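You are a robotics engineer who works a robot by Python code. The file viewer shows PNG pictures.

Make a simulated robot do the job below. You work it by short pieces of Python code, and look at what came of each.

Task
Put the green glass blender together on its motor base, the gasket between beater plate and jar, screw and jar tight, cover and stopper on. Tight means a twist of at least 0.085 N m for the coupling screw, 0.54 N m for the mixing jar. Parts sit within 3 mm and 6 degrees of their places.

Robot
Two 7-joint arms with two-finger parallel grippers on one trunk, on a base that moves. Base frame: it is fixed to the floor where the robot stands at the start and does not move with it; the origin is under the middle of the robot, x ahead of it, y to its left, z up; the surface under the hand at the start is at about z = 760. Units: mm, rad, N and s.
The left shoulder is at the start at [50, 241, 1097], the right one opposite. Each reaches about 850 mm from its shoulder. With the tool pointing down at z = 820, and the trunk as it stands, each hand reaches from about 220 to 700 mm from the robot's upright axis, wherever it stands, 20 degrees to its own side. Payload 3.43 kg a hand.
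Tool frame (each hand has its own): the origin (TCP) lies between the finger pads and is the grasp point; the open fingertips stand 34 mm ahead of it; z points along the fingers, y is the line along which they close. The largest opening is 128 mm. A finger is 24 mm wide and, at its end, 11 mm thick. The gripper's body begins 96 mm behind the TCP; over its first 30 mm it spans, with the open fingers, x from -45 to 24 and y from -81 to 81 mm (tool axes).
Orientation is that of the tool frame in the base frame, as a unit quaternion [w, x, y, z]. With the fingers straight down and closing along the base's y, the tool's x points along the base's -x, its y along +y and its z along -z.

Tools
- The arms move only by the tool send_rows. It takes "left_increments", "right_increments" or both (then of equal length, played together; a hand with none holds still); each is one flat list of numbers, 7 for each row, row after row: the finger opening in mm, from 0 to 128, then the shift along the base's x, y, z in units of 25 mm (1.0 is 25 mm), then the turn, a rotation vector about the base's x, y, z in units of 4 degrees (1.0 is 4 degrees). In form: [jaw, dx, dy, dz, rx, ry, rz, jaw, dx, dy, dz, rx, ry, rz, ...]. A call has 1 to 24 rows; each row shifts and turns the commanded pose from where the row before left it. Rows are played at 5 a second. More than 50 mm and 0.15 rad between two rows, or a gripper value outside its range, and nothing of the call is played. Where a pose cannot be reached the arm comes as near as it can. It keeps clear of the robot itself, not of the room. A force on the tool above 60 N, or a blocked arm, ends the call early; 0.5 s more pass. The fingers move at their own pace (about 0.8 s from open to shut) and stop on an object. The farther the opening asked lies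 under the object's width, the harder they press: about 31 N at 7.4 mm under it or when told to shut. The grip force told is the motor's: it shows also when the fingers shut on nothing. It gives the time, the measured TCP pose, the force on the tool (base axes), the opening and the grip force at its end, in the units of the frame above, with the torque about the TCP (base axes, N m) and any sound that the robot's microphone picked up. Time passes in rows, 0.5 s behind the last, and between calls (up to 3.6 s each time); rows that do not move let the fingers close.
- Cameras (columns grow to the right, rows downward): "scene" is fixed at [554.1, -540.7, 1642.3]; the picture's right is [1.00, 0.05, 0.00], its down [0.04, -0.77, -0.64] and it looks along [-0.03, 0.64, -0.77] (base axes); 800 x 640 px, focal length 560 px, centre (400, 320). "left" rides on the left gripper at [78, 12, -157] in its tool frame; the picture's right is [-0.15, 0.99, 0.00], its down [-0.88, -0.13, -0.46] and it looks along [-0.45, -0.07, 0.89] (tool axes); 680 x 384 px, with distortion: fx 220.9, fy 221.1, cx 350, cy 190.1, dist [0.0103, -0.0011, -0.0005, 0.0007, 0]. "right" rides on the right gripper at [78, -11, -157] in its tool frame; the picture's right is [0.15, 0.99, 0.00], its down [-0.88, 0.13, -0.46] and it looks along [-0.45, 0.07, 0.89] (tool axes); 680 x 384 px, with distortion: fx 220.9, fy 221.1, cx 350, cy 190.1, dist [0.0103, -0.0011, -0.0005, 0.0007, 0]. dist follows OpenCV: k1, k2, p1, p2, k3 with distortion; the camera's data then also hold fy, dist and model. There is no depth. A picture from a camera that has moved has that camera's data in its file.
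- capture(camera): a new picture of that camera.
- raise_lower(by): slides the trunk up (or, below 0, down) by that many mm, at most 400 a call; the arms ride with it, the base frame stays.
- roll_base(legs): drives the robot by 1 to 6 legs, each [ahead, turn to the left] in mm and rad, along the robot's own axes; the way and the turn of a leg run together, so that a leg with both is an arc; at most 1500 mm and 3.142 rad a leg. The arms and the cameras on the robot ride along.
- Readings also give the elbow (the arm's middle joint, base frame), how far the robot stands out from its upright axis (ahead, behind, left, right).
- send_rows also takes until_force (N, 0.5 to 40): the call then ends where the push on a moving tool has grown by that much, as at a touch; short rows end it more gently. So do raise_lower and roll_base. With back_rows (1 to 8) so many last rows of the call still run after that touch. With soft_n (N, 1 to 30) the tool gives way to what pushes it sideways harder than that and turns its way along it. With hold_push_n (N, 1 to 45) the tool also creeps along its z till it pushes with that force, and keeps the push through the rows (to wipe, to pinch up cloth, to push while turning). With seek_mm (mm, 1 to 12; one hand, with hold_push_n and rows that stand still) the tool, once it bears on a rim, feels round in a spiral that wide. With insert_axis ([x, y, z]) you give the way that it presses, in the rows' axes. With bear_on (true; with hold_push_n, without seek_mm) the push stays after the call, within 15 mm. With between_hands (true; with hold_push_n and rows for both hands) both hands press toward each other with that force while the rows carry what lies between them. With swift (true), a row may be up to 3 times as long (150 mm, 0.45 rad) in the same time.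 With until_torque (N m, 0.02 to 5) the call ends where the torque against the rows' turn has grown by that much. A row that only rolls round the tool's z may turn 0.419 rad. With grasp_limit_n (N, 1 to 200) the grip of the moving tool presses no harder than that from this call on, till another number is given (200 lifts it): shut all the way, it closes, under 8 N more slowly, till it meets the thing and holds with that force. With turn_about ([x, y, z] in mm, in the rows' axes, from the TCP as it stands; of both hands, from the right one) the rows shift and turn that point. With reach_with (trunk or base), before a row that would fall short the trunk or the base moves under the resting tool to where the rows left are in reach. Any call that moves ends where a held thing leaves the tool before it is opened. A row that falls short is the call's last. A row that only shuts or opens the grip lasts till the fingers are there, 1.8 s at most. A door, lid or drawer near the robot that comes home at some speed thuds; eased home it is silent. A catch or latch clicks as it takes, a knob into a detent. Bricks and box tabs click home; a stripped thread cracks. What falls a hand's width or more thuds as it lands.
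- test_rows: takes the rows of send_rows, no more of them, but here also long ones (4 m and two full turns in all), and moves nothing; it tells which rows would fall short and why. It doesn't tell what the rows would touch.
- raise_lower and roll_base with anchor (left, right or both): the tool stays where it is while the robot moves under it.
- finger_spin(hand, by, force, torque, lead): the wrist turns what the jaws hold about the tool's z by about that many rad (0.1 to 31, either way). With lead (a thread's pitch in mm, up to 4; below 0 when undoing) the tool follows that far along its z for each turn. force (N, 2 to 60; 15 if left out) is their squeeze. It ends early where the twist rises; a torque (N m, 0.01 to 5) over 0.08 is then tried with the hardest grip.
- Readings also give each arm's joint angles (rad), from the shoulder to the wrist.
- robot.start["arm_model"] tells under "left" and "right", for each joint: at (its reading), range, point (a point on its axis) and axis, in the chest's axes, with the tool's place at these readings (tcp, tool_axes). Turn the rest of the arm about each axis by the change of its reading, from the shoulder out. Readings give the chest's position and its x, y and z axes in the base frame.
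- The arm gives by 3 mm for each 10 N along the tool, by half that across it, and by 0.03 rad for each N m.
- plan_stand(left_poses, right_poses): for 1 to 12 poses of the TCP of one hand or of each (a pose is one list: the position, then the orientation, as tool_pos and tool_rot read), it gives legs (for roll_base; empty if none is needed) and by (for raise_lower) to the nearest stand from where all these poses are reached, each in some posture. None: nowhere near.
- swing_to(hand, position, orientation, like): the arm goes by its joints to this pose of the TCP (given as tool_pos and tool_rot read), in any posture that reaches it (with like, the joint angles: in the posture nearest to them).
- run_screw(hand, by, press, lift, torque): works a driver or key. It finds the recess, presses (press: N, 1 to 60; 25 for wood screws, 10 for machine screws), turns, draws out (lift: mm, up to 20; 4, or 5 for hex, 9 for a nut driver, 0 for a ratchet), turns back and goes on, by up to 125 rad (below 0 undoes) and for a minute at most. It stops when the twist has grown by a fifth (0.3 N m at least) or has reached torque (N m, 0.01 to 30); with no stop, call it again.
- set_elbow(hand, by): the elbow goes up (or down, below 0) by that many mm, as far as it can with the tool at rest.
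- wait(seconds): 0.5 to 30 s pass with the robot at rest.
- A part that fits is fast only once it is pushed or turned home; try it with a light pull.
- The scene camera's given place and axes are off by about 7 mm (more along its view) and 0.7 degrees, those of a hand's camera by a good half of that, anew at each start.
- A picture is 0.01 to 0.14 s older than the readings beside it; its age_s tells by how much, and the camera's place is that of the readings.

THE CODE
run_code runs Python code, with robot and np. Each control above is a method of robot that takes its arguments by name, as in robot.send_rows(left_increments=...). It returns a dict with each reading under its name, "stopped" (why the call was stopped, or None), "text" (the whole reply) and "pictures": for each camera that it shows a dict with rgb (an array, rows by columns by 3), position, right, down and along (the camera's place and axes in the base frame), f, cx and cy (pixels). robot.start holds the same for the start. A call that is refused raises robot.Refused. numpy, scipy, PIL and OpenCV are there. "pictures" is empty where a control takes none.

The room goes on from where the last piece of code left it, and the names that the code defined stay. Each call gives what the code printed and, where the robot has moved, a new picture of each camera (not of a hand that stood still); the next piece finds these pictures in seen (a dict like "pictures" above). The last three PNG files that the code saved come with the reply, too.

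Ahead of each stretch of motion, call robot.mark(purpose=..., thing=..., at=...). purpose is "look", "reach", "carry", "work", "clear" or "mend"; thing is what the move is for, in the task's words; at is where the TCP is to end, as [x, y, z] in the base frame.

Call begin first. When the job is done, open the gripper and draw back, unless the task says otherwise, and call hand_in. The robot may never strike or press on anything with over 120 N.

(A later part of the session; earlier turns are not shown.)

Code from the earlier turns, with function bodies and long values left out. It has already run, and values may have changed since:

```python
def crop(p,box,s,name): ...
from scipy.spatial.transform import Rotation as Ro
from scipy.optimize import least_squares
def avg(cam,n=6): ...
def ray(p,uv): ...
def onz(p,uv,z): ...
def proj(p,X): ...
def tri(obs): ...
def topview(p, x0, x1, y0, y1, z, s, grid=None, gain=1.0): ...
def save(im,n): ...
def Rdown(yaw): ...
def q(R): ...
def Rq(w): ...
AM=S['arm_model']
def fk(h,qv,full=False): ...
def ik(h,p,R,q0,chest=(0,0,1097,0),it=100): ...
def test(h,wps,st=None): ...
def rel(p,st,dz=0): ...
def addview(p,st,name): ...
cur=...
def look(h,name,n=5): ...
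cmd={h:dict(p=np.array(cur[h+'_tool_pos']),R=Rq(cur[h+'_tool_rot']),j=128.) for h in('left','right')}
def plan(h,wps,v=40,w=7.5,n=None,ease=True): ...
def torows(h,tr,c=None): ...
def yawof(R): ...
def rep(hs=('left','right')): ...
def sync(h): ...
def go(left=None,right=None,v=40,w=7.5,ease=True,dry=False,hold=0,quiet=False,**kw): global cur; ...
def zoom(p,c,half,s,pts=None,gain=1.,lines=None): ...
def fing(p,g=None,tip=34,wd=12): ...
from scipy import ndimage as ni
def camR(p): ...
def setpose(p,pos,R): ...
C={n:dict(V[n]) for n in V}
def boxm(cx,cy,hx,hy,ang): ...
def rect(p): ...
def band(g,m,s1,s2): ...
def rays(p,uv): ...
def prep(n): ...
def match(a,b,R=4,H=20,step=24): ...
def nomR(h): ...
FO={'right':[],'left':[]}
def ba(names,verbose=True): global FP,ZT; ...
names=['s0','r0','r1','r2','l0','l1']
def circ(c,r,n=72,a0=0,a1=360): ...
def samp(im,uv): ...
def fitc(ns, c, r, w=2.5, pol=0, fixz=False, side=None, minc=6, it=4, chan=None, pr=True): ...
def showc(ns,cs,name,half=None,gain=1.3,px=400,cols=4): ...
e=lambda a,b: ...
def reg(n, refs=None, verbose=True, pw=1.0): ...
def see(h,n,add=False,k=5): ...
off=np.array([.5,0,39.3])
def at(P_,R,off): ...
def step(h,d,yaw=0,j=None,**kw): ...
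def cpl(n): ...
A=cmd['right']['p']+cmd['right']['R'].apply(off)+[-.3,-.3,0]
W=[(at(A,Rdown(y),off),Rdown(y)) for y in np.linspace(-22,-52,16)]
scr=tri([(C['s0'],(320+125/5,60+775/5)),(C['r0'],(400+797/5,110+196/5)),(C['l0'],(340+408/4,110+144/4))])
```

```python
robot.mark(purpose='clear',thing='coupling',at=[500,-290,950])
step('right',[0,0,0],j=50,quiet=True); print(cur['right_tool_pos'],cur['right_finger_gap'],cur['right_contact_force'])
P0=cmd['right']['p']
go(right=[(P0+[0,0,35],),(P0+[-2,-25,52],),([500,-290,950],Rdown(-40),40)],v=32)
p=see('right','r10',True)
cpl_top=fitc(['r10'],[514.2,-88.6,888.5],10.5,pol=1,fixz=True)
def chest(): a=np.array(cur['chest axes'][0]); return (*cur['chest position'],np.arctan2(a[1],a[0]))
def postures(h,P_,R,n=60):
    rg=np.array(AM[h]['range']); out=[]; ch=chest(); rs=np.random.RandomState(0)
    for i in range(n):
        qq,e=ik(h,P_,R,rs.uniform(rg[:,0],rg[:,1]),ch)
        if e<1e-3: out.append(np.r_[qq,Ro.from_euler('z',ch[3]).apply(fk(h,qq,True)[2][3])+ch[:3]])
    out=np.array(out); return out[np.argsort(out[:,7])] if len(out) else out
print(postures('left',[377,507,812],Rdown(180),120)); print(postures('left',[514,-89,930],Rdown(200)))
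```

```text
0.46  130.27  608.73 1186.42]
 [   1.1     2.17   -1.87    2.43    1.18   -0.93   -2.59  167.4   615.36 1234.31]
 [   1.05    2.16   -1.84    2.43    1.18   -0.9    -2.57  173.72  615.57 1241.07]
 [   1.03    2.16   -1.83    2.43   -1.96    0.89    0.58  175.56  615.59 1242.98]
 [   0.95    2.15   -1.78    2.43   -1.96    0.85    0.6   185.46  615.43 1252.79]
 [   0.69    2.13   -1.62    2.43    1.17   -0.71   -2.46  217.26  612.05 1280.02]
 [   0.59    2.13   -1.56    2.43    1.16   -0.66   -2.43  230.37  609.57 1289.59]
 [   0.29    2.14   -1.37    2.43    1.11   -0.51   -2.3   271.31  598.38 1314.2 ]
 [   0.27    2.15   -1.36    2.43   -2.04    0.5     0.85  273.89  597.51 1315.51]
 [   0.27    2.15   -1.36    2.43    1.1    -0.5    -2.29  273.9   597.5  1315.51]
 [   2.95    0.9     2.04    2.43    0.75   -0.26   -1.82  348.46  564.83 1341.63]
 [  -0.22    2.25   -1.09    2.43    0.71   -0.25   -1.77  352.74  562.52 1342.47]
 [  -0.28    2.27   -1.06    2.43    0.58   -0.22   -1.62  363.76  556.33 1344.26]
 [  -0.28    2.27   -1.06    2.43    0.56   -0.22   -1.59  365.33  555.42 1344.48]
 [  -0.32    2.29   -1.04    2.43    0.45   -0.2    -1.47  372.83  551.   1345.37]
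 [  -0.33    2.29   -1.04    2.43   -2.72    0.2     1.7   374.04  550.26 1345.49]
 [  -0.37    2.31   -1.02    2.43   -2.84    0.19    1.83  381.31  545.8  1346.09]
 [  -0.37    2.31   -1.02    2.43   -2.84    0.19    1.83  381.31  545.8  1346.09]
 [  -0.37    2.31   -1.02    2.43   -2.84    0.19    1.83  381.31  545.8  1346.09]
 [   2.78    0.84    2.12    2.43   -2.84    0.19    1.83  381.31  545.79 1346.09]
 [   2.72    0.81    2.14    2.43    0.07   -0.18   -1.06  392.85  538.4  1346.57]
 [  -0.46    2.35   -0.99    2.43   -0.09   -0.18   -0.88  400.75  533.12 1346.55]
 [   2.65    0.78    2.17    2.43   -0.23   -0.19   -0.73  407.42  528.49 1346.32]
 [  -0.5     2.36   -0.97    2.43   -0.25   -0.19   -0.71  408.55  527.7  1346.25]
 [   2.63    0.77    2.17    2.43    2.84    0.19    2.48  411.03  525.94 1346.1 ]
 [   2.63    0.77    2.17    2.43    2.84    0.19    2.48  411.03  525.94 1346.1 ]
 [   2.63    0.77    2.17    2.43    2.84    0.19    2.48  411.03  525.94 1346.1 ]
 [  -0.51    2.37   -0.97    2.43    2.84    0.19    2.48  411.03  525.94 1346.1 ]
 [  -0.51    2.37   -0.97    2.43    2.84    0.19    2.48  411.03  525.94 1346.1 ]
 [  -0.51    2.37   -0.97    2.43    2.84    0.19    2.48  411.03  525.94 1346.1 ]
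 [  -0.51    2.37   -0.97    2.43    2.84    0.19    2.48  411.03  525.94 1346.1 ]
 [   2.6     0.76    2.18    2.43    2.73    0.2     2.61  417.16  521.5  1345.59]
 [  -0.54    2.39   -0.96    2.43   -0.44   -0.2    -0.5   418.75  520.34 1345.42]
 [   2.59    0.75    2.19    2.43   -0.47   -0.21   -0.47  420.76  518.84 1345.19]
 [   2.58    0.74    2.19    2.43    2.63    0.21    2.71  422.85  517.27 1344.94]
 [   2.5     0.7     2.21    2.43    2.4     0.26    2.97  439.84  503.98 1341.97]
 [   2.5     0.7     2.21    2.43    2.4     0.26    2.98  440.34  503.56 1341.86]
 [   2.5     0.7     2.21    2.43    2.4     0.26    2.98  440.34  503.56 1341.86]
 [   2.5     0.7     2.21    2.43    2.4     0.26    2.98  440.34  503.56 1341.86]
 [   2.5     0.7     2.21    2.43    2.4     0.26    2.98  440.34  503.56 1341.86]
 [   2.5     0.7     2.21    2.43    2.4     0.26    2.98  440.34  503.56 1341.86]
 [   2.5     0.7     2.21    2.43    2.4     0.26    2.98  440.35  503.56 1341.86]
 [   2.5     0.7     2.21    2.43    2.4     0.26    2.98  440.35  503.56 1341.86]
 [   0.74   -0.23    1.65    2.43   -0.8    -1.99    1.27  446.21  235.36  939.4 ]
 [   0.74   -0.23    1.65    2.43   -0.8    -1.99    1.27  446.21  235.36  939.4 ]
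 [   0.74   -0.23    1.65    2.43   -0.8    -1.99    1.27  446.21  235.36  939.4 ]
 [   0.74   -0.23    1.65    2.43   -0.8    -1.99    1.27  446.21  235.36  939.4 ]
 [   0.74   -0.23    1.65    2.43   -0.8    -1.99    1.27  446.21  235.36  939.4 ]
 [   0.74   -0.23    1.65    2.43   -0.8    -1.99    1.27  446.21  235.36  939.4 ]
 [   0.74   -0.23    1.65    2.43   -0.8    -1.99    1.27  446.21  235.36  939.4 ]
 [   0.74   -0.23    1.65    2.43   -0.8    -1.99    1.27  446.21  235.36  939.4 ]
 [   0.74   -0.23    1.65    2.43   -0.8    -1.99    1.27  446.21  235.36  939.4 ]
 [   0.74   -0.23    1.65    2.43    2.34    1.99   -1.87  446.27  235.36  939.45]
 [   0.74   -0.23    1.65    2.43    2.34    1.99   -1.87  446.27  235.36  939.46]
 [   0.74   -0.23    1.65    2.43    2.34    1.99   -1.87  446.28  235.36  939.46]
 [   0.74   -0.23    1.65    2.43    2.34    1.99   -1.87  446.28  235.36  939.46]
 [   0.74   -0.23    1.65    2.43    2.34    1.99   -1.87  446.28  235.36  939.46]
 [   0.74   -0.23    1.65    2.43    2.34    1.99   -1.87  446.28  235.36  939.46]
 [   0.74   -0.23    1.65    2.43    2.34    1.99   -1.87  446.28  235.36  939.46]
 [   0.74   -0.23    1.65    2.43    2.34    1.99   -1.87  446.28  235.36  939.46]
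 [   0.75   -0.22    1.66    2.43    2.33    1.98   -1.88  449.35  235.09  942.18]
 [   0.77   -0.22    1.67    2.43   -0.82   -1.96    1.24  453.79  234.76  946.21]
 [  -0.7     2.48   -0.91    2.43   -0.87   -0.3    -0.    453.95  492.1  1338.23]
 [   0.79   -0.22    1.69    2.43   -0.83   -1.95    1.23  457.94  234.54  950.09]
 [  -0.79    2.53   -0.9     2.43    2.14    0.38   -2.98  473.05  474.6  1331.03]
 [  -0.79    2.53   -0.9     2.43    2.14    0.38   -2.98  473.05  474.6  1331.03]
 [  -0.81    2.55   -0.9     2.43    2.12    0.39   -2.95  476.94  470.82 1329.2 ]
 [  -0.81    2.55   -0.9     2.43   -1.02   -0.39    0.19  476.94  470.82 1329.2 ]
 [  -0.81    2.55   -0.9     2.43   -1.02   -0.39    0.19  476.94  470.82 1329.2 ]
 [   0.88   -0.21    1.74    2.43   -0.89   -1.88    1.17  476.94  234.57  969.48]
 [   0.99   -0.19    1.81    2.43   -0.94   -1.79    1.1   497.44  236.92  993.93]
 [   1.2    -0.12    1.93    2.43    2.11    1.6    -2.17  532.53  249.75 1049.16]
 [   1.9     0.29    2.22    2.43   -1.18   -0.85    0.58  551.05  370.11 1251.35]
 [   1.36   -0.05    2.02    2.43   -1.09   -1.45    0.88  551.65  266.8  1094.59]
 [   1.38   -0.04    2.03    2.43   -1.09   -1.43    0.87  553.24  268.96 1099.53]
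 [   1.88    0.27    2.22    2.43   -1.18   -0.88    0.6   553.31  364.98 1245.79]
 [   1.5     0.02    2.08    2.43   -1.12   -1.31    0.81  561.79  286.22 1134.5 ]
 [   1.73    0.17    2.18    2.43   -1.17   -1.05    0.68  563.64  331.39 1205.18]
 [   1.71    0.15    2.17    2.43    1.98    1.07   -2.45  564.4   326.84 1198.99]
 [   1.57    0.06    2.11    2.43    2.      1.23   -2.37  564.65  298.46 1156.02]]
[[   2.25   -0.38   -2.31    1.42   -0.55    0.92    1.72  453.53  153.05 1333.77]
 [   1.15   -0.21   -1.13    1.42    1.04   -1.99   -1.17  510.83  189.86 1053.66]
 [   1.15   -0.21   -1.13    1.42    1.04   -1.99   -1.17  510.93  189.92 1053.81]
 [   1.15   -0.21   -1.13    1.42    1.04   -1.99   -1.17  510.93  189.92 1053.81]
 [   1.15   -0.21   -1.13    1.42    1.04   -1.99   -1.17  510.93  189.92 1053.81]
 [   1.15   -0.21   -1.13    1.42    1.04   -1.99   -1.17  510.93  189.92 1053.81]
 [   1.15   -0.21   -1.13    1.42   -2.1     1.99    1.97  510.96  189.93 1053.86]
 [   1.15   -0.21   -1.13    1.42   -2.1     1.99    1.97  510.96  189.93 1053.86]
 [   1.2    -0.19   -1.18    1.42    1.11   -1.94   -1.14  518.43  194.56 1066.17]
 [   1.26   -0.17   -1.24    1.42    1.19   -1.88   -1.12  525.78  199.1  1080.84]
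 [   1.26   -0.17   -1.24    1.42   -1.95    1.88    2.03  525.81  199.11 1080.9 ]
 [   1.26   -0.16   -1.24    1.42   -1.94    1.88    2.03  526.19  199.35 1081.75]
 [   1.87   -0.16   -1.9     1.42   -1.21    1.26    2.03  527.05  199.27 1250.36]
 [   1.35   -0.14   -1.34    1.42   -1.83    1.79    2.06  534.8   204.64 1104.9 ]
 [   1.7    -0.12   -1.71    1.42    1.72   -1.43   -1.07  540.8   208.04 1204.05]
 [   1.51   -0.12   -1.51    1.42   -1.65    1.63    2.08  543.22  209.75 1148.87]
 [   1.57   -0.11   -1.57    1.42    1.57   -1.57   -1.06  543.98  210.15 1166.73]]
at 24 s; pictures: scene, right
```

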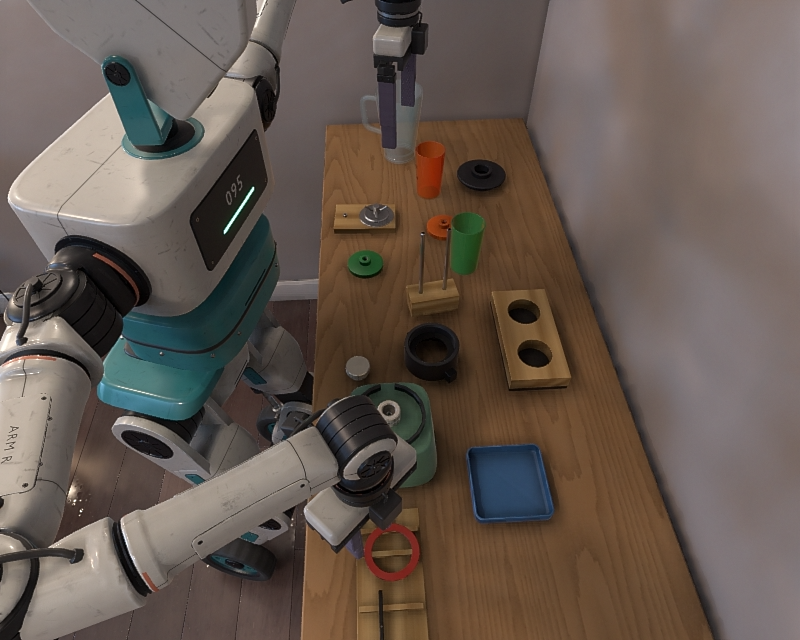

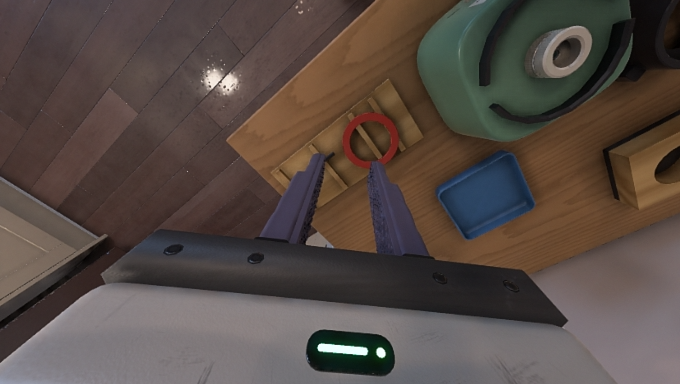

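```python
rep(); print(cpl_top)
Wa=[([420,490,950],Rdown(130),40),([382,507,860],Rdown(180),24)]
Wb=Wa+[([377,507,812],),([377,507,850],)]
Wc=Wb+[([440,470,900],),([480,350,960],),([480,200,970],Rdown(190)),([514,-89,970],Rdown(210)),([514,-89,925],)]
for W in(Wa,Wb,Wc): go(left=W,dry=True)
```

```text
left pos [ 513.8  356.8 1144.5] err [-1.7 -0.1  0.1] rerr [ 0.11 -0.01 -0.06] yaw -11.4 
  F [-0.5, -0.3, -0.2] M [0.03, 0.01, 0.0] gap 127.8 grip 0.1 q [-0.009, 2.063, 0.548, 2.105, -0.871, 1.719, -2.41] elbow [328.3, 584.4, 1325.7]
right pos [ 499.  -289.7  944.1] err [-1.   0.3 -5.9] rerr [0.15 0.07 0.27] yaw -39.7 
  F [-0.8, -0.9, 0.4] M [0.0, 0.02, -0.02] gap 40.5 grip 0.0 q [1.78, 1.154, -1.778, 1.974, -1.496, 1.524, -1.836] elbow [240.6, -446.3, 1192.6]
t 24.1 stopped None chest [158.4, 98.6, 1167.5] {"right joints allow a turn about the tool's z of": [4.712, -1.047]}
[514.07 -89.05 888.5   10.42]
28 rows: every row is in reach
30 rows: every row is in reach
48 rows: left hand would fall short: row 17, 18, 19 (row 17: joint 4 at its end (1 is at the shoulder); short by 69.0 mm and 0.0 rad; another posture of the arm reaches the last pose; with reach_with the robot looks for a place from which the rows are in reach)
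at 24 s; pictures: scene
```

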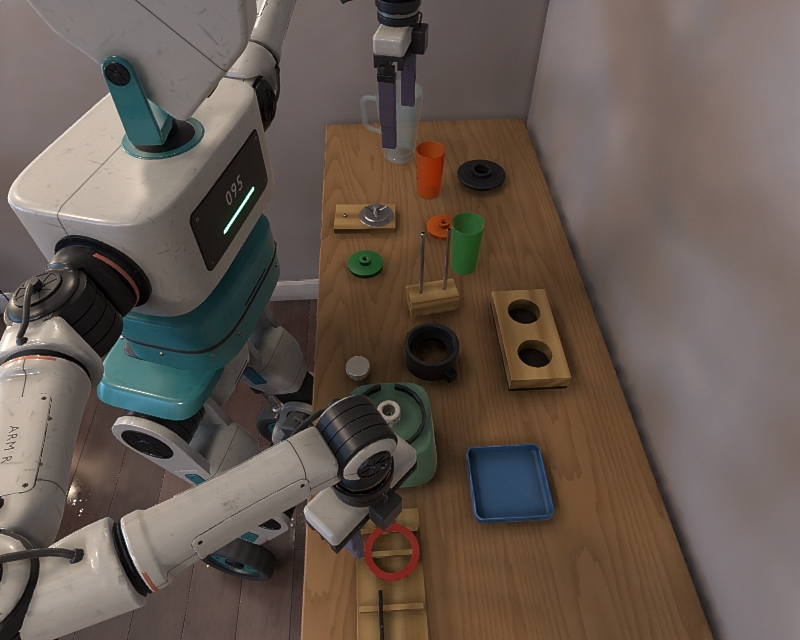

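```python
cmd['right']['p']=C['r10']['vt'].copy(); cmd['right']['R']=C['r10']['vr']
print('straw',tri([(C['s0'],(320+514/5,60+865/5)),(C['l1'],(240+352/7,140+303/7))]),tri([(C['s0'],(320+645/5,60+847/5)),(C['l1'],(240+484/7,140+454/7))]))
print('green cup',tri([(C['s0'],(320+741/5,60+816/5)),(C['l1'],(240+936/7,140+338/7))]))
print('orange cup',tri([(C['s0'],(320+552/5,60+448/5)),(C['r0'],(400+984/5,110+718/5))]))
cmd['left']['p']=np.array([514.6,356.7,1144.5])
Wa=[([450,490,980],Rdown(50),50),([392,510,880],Rdown(90),24)]
Wb=Wa+[([377,507,812],),([377,507,850],)]
Wc=Wb+[([450,490,900],),([520,380,980],Rdown(120)),([520,200,985],Rdown(160)),([514,-89,970],Rdown(215)),([514,-89,925],)]
for W in(Wa,Wb,Wc): go(left=W,dry=True)
```

```text
straw (array([560.75, 238.45, 965.42]), [array([-0.4,  0.1]), array([0.3, 0.4])]) (array([609.19, 250.55, 964.89]), [array([-0.2,  0.1]), array([0.1, 0.2])])
green cup (array([656.08, 362.07, 885.7 ]), [array([-0.1,  0.1]), array([0.1, 0.1])])
orange cup (array([577.33, 625.89, 885.16]), [array([0., 0.]), array([0., 0.])])
16 rows: every row is in reach
19 rows: every row is in reach
39 rows: every row is in reach
at 24 s; pictures: scene
```

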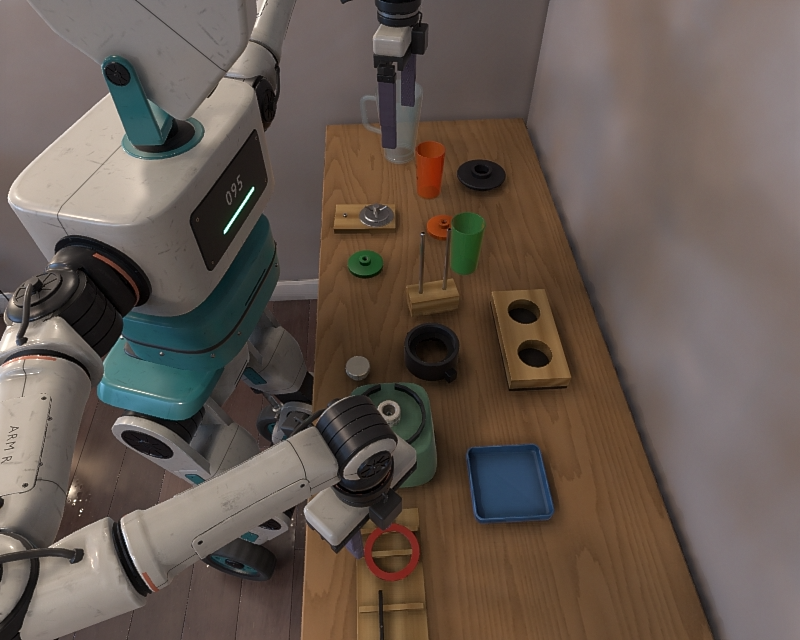

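```python
robot.mark(purpose='reach',thing='coupling screw',at=[377,507,812])
go(left=Wa)
p=see('left','l2',True)
save(topview(p,345,505,450,565,780,7,10,gain=1.2),'a.png')
save(zoom(p,(345,170),(50,35),14,gain=1.4),'b.png')
```

```text
left pos [391.2 511.  880.2] err [-0.8  1.   0.2] rerr [ 0.08 -0.08 -0.16] yaw 89.8 
  F [-0.5, 0.8, -1.0] M [0.04, -0.02, 0.0] gap 23.0 grip 0.0 q [0.812, 2.3, -1.438, 2.482, -1.628, 0.908, -1.136] elbow [168.4, 590.4, 1301.9]
t 28.0 stopped None chest [157.5, 99.0, 1167.7] {"left joints allow a turn about the tool's z of": [1.745, -4.014]}
l2 seen tcp [391.21 510.12 880.96] minus reading [-0.27 -0.89  0.46  0.01 -0.02  0.02] +- [0.05 0.14 0.16 0.03 0.02 0.02] n 421 0.74 | minus cmd [-0.79  0.12  0.96] [ 0.09 -0.07 -0.03]
at 28 s; pictures: scene, left, a.png, b.png
```

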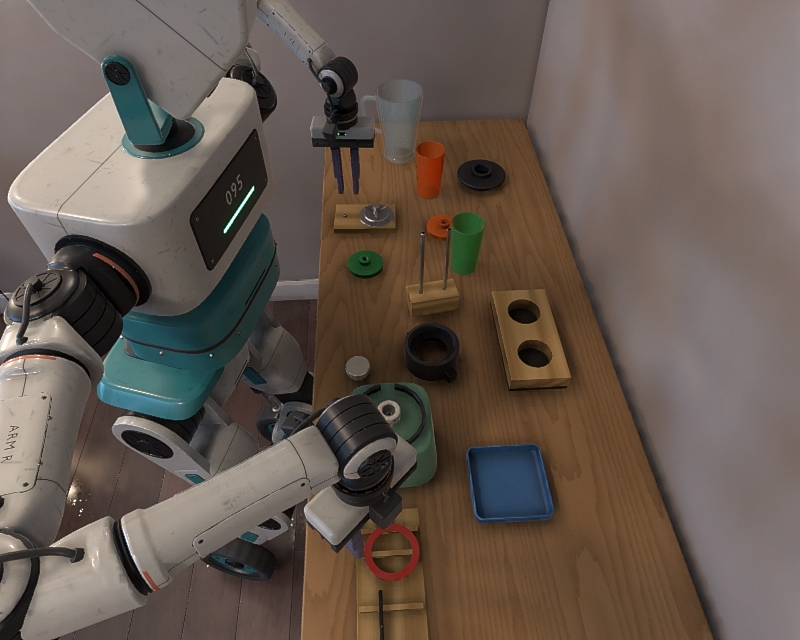

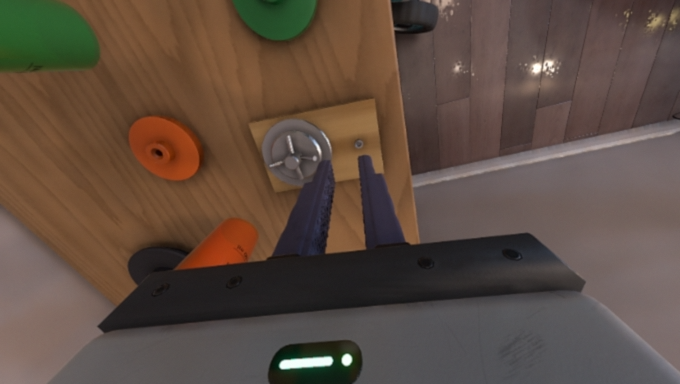

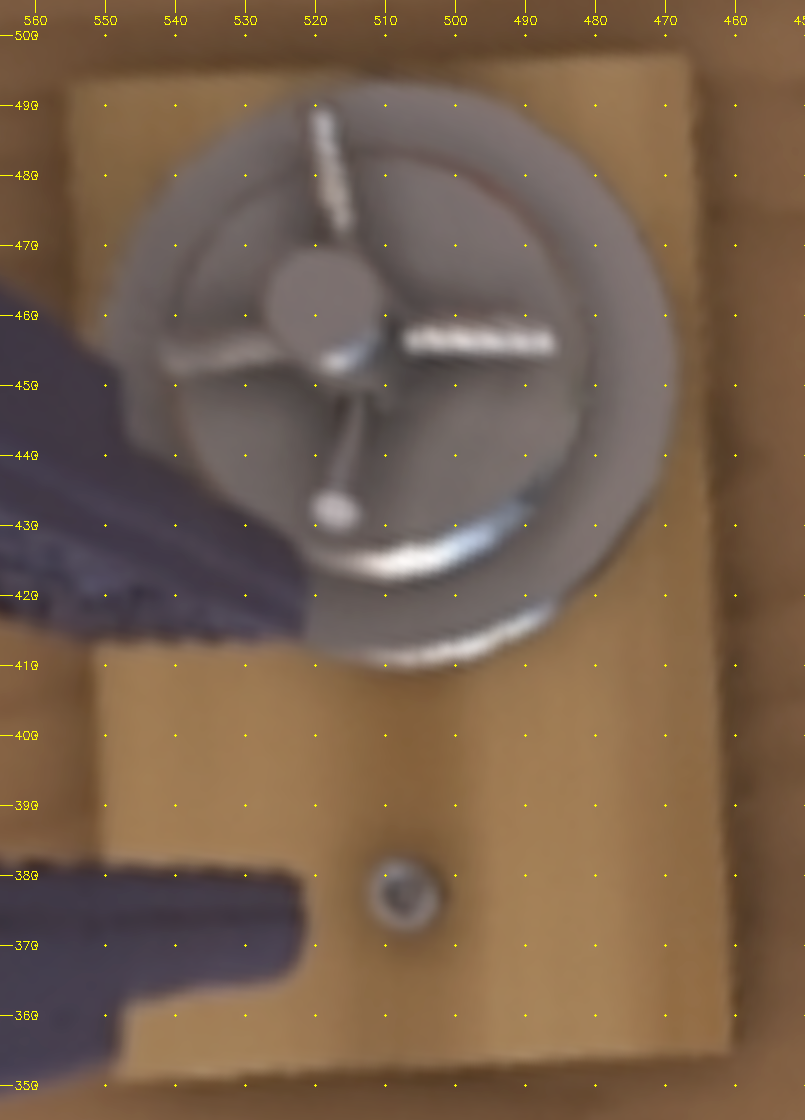

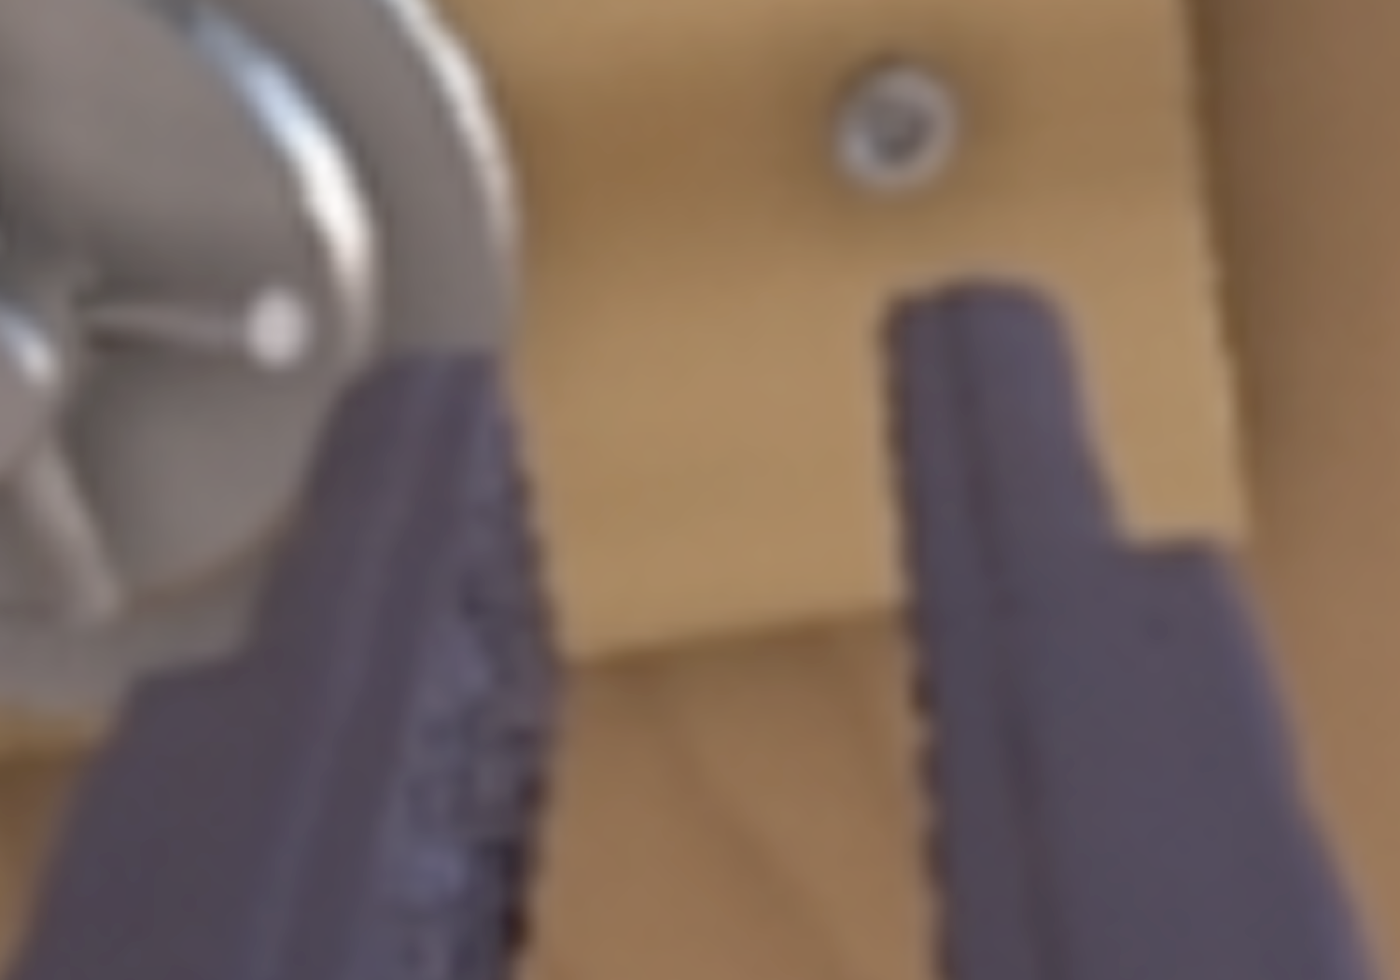

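```python
o=np.array([295,135])
for (sx,sy),u in [((1,-1),(499,352)),((1,1),(883,297))]: FO['left'].append((sx,sy,23,o+np.array(u)/14))
ba(names)
for n in names: prep(n)
def fitline(ns,A,B,w=3,pol=0,chan=None,pr=True):
    # horizontal edge from A to B; fits lateral offsets at both ends and z. normal = left of A->B
    A=np.array(A,float);B=np.array(B,float); d=(B-A)/np.linalg.norm(B-A); N=np.array([-d[1],d[0],0]); s=np.linspace(.1,.9,30); x=np.zeros(3)
    for k in range(3):
        obs=[]
        for n in ns:
            p=C[n]; t=np.arange(-w,w+.01,.1); X=(A+np.outer(s,B-A)+np.outer(x[0]*(1-s)+x[1]*s,N)+[0,0,x[2]])[:,None]+t[None,:,None]*N
            uv=proj(p,X.reshape(-1,3)).reshape(len(s),len(t),2); g=ni.gaussian_filter1d(samp(p['rgb'],uv),3,axis=1,order=1,mode='nearest')
            g=np.linalg.norm(g,axis=2) if pol==0 else pol*(g@(np.array(chan) if chan else np.ones(3))); j=g.argmax(1); ok=(j>2)&(j<len(t)-3)
            if ok.sum()>2: obs.append((p,camR(p).apply(rays(p,uv[np.arange(len(s)),j][ok])),s[ok]))
        def f(y,sp=False):
            r=[]
            for p,D,ss in obs:
                X=p['position']+D*((A[2]+y[2]-p['position'][2])/D[:,2])[:,None]; r.append((X-A)@N-y[0]*(1-ss)-y[1]*ss)
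            return r if sp else np.r_[np.concatenate(r),y[2]*.05]
        x=least_squares(f,x,loss='cauchy',f_scale=.3).x
    out=A+x[0]*N+[0,0,x[2]],B+x[1]*N+[0,0,x[2]]
    if pr: print(*out,[(len(e),float(np.median(e).round(2))) for e in f(x,True)])
    return out
fitline(['s0','r0','r1','l0','l1','l2'],[354,460,778],[497,466,778],pol=1)
bt=fitc(['s0','r0','r1','l1','l2'],[452,509,780],41.5,pol=1,chan=[1,.3,-1.5])
hub=fitc(['r1','l1','l2'],[452,509,812],7,pol=-1,w=2,minc=2)
sc=fitc(['s0','r0','r1','l0','l1','l2'],[377,507,780],5,pol=1,chan=[1,.3,-1.5],w=2)
sc2=fitc(['r1','l1','l2'],sc[:3],2.2,pol=1,w=1.5,minc=2)
save(np.vstack([showc(['s0','r0','r1','l2'],[sc,sc2],None,8),showc(['s0','r0','r1','l2'],[bt,hub],None)]),'a.png')
```

```text
ZT 760.23 +-1.25 FP [-0.53  1.12 -0.33] n 5150 med 0.67
right [-1.24  3.82  0.77  0.09 -0.16  0.11] +- [0.42 0.26 1.16 0.05 0.05 0.07]
   r0 [ 1.02 -0.23  0.32 -0.07  0.03 -0.03] [-0.06 -1.09 -0.54  0.    0.01  0.03]
   r1 [ 0.86 -0.73  0.37  0.1   0.06  0.08] [ 0.34 -0.02  0.68 -0.    0.1  -0.05]
   r2 [ 0.    0.24  0.26  0.   -0.03  0.02] [ 0.45  0.88  0.18  0.04 -0.04  0.09]
   r3 [-0.63 -1.02 -1.04 -0.07  0.12 -0.01] [-0.05 -0.03  0.28 -0.07 -0.05  0.04]
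   r4 [-0.95 -0.34 -0.2   0.04  0.02 -0.04] [-0.64  0.75  0.76 -0.03 -0.01  0.01]
   r5 [ 0.71 -1.1  -0.81 -0.02  0.05  0.02] [-0.89  0.87 -0.01 -0.09 -0.02  0.04]
   r8 [ 0.74 -0.19  0.08  0.04 -0.04  0.01] [ 0.24 -0.58  0.06 -0.04 -0.03  0.05]
   r10 [-0.82  0.57 -0.37 -0.04 -0.03  0.  ] [ 0.02  0.19 -0.35 -0.05 -0.06  0.13]
left [-3.45  2.89  3.79  0.07 -0.09 -0.4 ] +- [0.43 0.35 1.14 0.08 0.08 0.09]
   l0 [-0.28  0.42  0.03  0.09 -0.07 -0.05] [-0.06  0.61  0.07 -0.04 -0.   -0.09]
   l1 [-0.19  0.18  0.32 -0.02  0.05 -0.03] [ 0.03 -0.28  0.62  0.1  -0.03  0.01]
   l2 [ 0.34  0.49  0.03 -0.01  0.04  0.1 ] [-0.23  0.48 -0.58 -0.01 -0.02 -0.13]
[353.97 460.78 775.58] [496.93 467.72 775.58] [(30, -0.16), (30, -0.04), (30, 0.23), (27, 0.49), (30, 0.1), (30, -0.16)]
[451.93 510.31 778.12  41.68] [(70, 0.39), (71, 0.22), (72, 0.28), (72, 0.22), (60, 0.36)]
[452.08 510.18 806.22   7.85] [(72, 0.22), (68, 0.22), (72, 0.18)]
[377.22 507.04 781.12   5.02] [(72, 0.33), (72, 0.17), (72, 0.25), (72, 0.21), (72, 0.22), (72, 0.21)]
[377.06 506.84 783.13   2.5 ] [(72, 0.22), (72, 0.14), (69, 0.1)]
at 28 s; pictures: a.png
```

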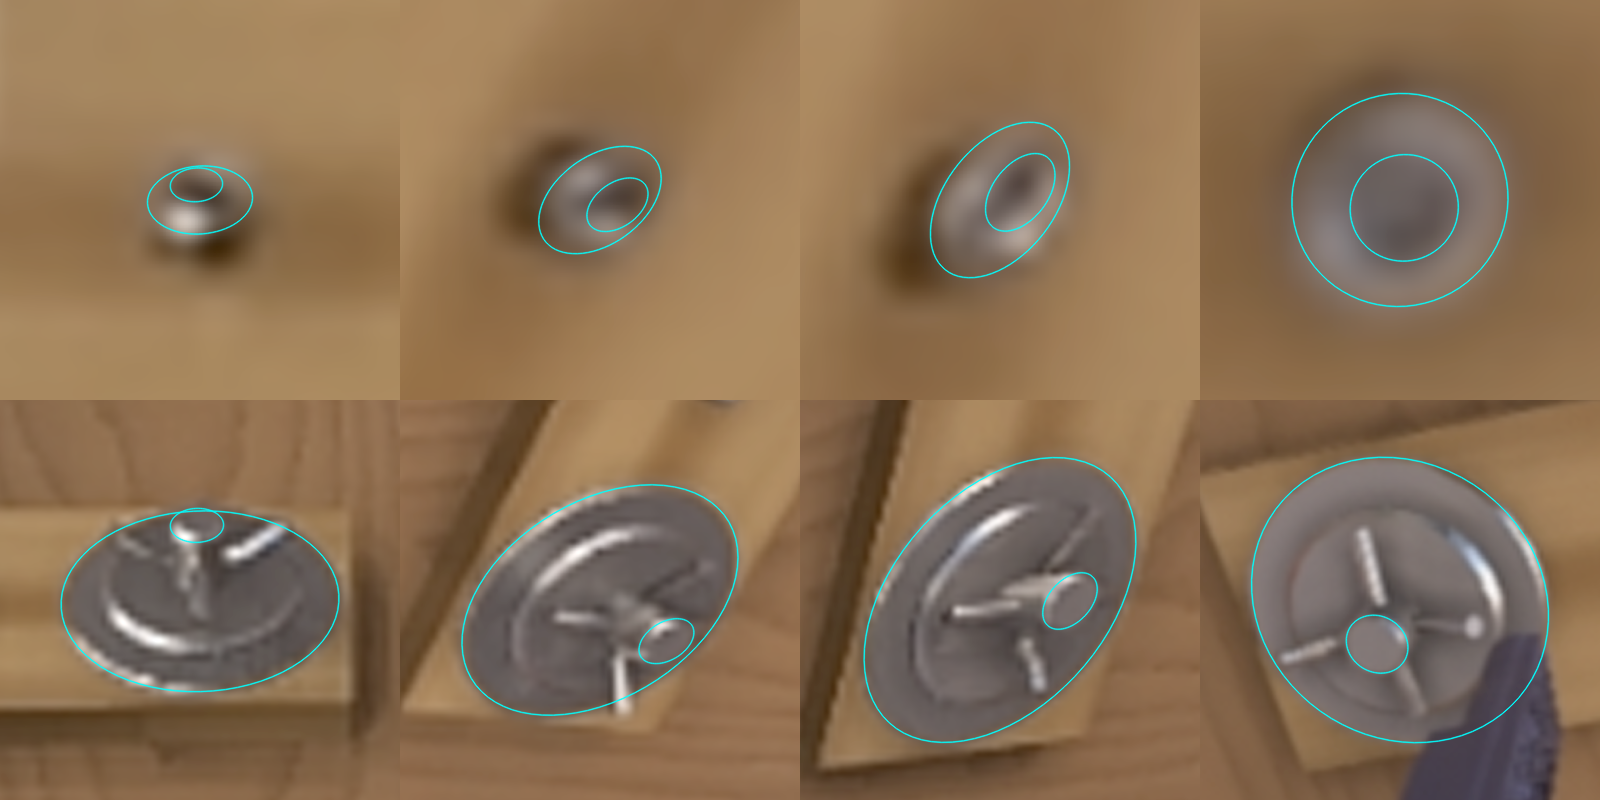

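```python
cmd['left']['p']=cmd['left']['p']+[-.8,.3,.7]
go(left=[([378,507,835],),([377.1,507,819],)],v=25,quiet=True)
p=see('left','l3',True)
sc=fitc(['l3'],[377,507,781],5,pol=1,chan=[1,.3,-1.5],w=2,fixz=True)
sc2=fitc(['r1','l1','l2','l3'],[377,507,783],2.2,pol=1,w=1.5,minc=2)
save(zoom(p,(345,170),(30,25),20,gain=1.3),'a.png')
```

```text
l3 seen tcp [379.04 507.44 817.39] minus reading [ 0.29 -0.45 -0.48 -0.   -0.04  0.07] +- [0.06 0.12 0.12 0.02 0.02 0.02] n 411 0.73 | minus cmd [ 1.94  0.44 -1.61] [ 0.06 -0.05 -0.08]
[377.76 507.56 781.     4.97] [(72, 0.13)]
[377.14 506.77 782.92   2.63] [(72, 0.27), (71, 0.14), (70, 0.08), (72, 0.23)]
at 29 s; pictures: scene, left, a.png
```

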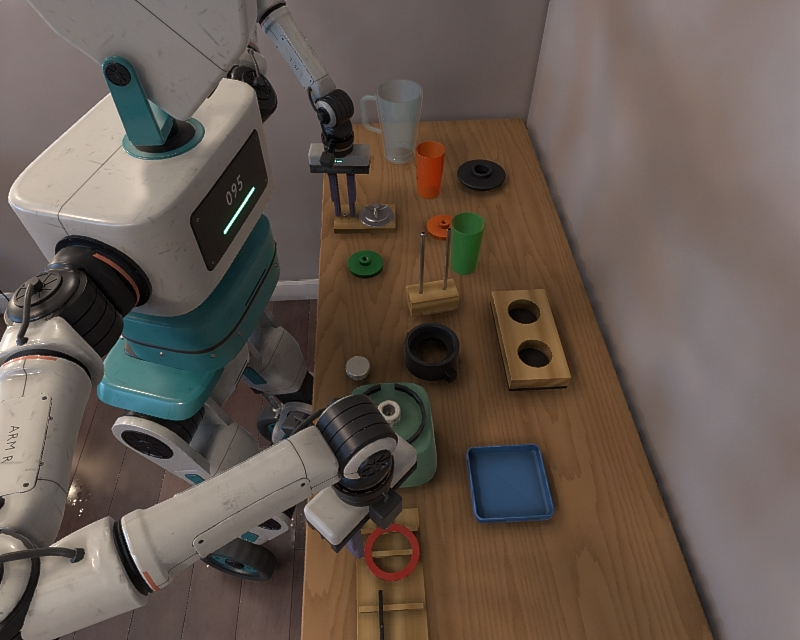

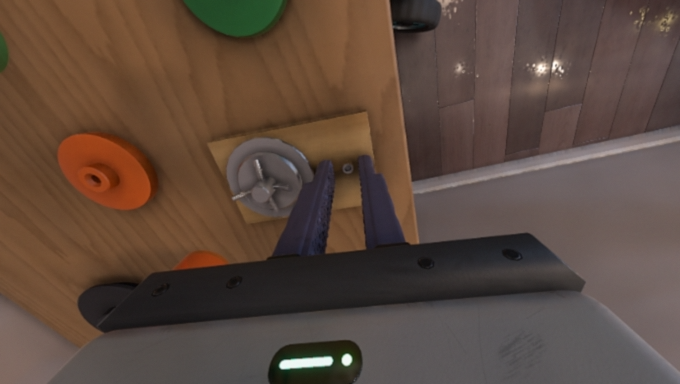

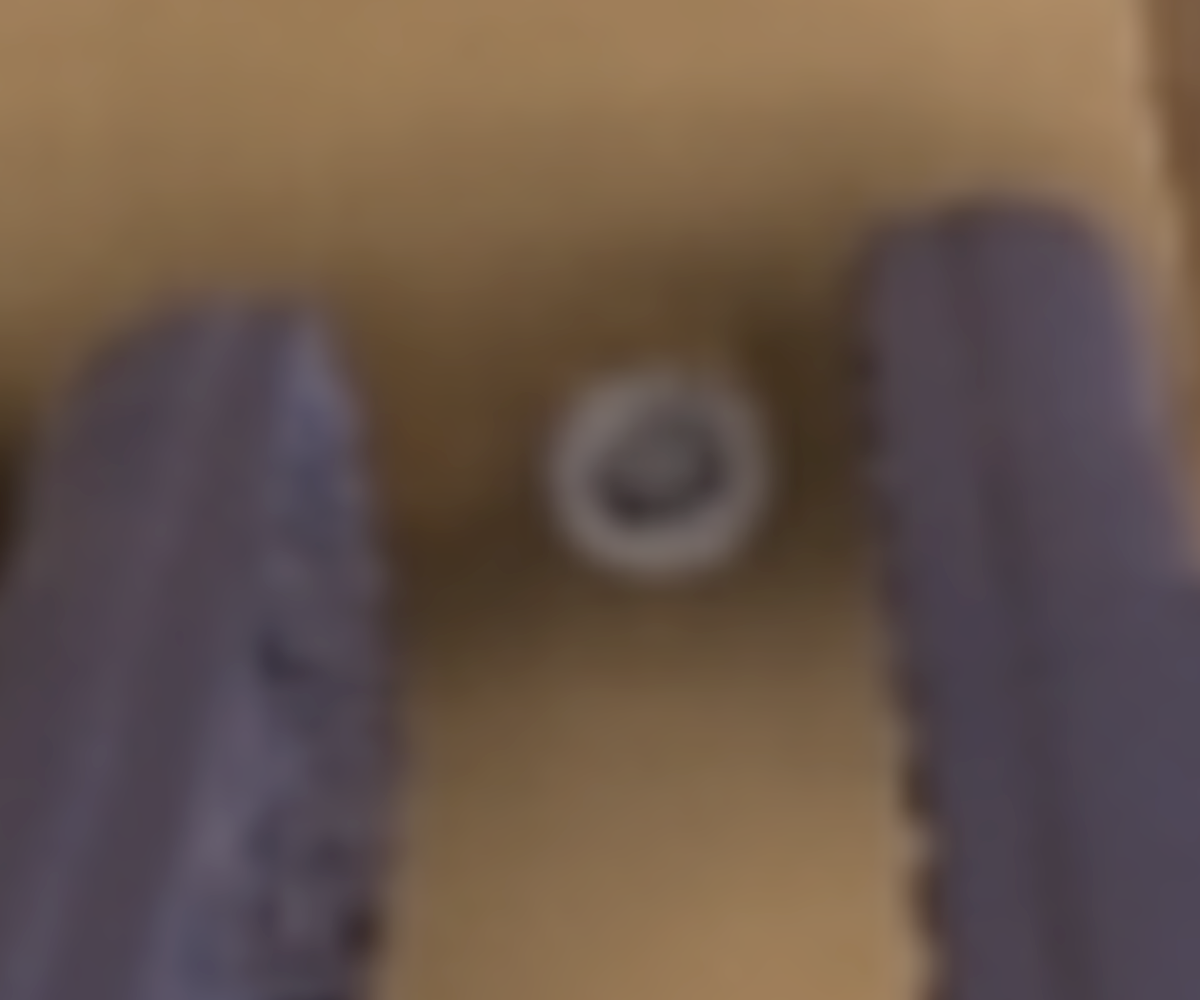

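```python
print(cur['left_joint angles'],cur['chest position'])
go(left=[([376.9,507,816],),([376.9,507,805],)],v=2,ease=False,until_force=2.5)
p=see('left','l4',True)
sc=fitc(['l4'],[377,507,782],5,pol=1,chan=[1,.3,-1.5],w=2,fixz=True)
```

```text
[0.785, 2.147, -1.66, 2.438, -1.939, 0.773, -0.944] [157.7, 98.8, 1166.1]
left pos [378.3 506.4 810.8] err [ 1.4 -0.6  5.8] rerr [ 0.24 -0.08 -0.08] yaw 89.9 
  F [0.2, 0.1, 0.7] M [-0.01, 0.01, 0.02] gap 23.0 grip 0.1 q [0.784, 2.121, -1.682, 2.431, -1.979, 0.763, -0.909] elbow [207.9, 617.6, 1267.0]
t 31.1 stopped stopped in row 6 (left hand): the force on the tool changed by as much as was asked; the commanded pose now lies on the row's line, as far along as the tool got chest [157.7, 98.7, 1166.1] {"left joints allow a turn about the tool's z of": [3.316, -4.363], 'stopped in row 6 (left hand)': "the force on the tool changed by as much as was asked; the commanded pose now lies on the row's line, as far along as the tool got"}
l4 seen tcp [378.3  505.71 809.83] minus reading [ 0.06 -0.25 -0.96 -0.1  -0.    0.03] +- [0.04 0.08 0.09 0.02 0.01 0.01] n 509 0.68 | minus cmd [ 1.4  -1.29  4.83] [ 0.09 -0.05 -0.06]
[377.67 507.12 782.     4.83] [(72, 0.16)]
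at 31 s; pictures: scene, left
```

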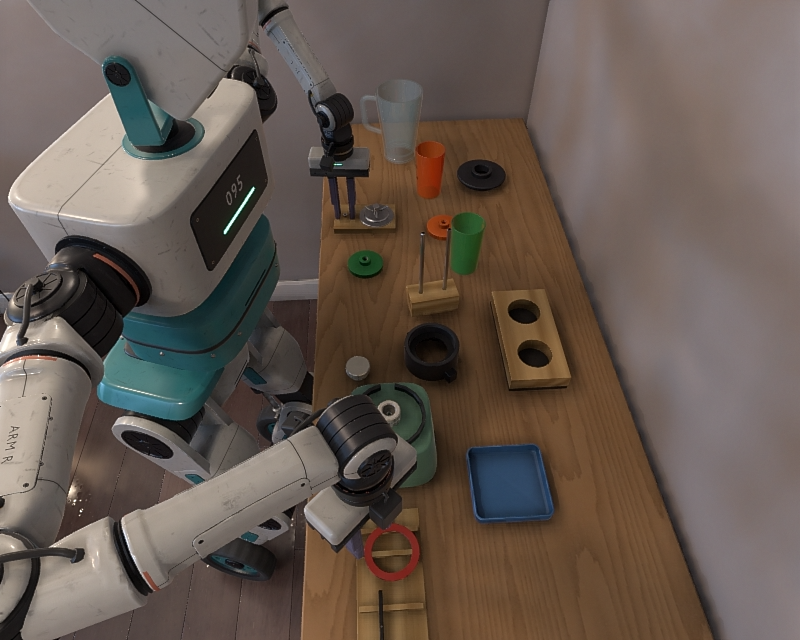

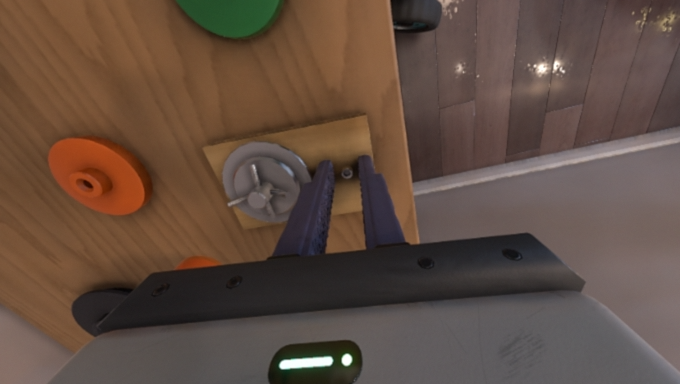

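```python
cmd['left']['p'][2]=809.8
step('left',[-.7,.8,2.4],j=16,quiet=True)
p=see('left','l5')
sc=fitc(['l5'],[377,507,782],5,pol=1,chan=[1,.3,-1.5],w=2,fixz=True)
```

```text
l5 seen tcp [377.15 506.62 811.97] minus reading [ 1.13  0.88 -0.83 -0.09  0.    0.  ] +- [0.03 0.06 0.07 0.01 0.01 0.01] n 625 0.71 | minus cmd [ 0.95 -1.18 -0.23] [ 0.1  -0.04 -0.05]
[377.7  507.31 782.     4.83] [(72, 0.21)]
at 32 s; pictures: scene, left
```

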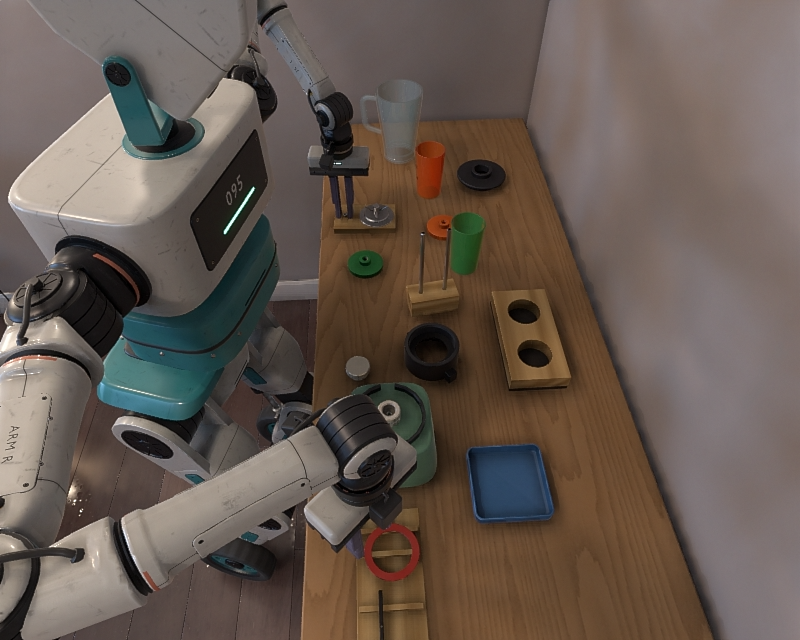

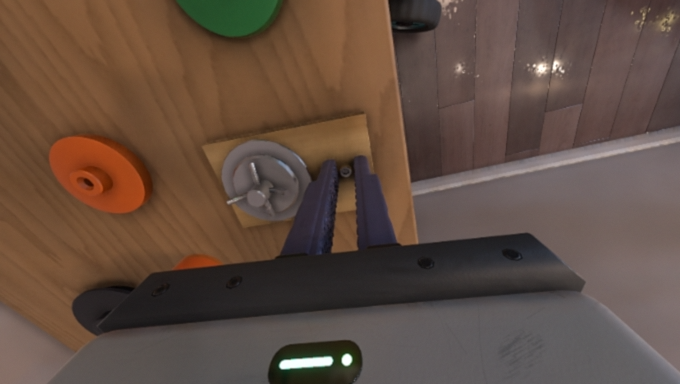

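```python
step('left',[0,0,0],j=0,grasp_limit_n=16)
p=see('left','l6')
a=zoom(p,(345,170),(20,20),18,gain=1.6)
if 6<cur['left_finger_gap']<12:
    robot.mark(purpose='carry',thing='coupling screw',at=[514,-89,924])
    step('left',[0,0,36],v=10)
    p=see('left','l7'); s=see('scene','s2',k=10)
    u=proj(s,p['vt']-[0,0,40])[0]
    save(np.hstack([a,zoom(p,(345,170),(20,20),18,gain=1.6)]),'a.png'); save(zoom(s,u,20,20,gain=1.3),'b.png')
```

```text
left pos [376.8 506.  812.9] err [ 0.6 -1.8  0.7] rerr [ 0.24 -0.08 -0.08] yaw 89.9 
  F [0.6, -0.5, -0.2] M [0.0, -0.01, -0.05] gap 8.0 grip 22.9 q [0.782, 2.135, -1.677, 2.436, -1.969, 0.763, -0.922] elbow [204.0, 614.0, 1270.6]
t 32.6 stopped None chest [157.7, 98.8, 1166.1] {'left_mean force': [-0.03, 0.0, 0.35], 'right_mean force': [0.21, -0.31, -0.08], "left joints allow a turn about the tool's z of": [3.142, -4.189]}
l6 seen tcp [377.09 506.52 812.59] minus reading [ 0.49 -0.13 -0.31 -0.1  -0.04  0.  ] +- [0.03 0.06 0.07 0.01 0.01 0.01] n 626 0.71 | minus cmd [ 0.89 -1.28  0.39] [ 0.1  -0.05 -0.06]
left pos [375.1 508.2 848.4] err [-1.1  0.4  0.2] rerr [ 0.24 -0.08 -0.08] yaw 89.9 
  F [-0.2, -0.1, 0.1] M [-0.04, -0.02, -0.01] gap 7.7 grip 22.6 q [0.773, 2.253, -1.566, 2.489, -1.805, 0.805, -1.04] elbow [181.1, 599.1, 1295.8]
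t 34.1 stopped None chest [157.7, 98.7, 1166.1] {"left joints allow a turn about the tool's z of": [3.316, -4.189]}
l7 seen tcp [376.   507.35 848.64] minus reading [ 1.24 -0.29  0.14 -0.07 -0.01 -0.03] +- [0.04 0.1  0.1  0.02 0.01 0.01] n 709 0.72 | minus cmd [-0.2  -0.45  0.44] [ 0.09 -0.03 -0.08]
at 34 s; pictures: scene, left, a.png, b.png
```

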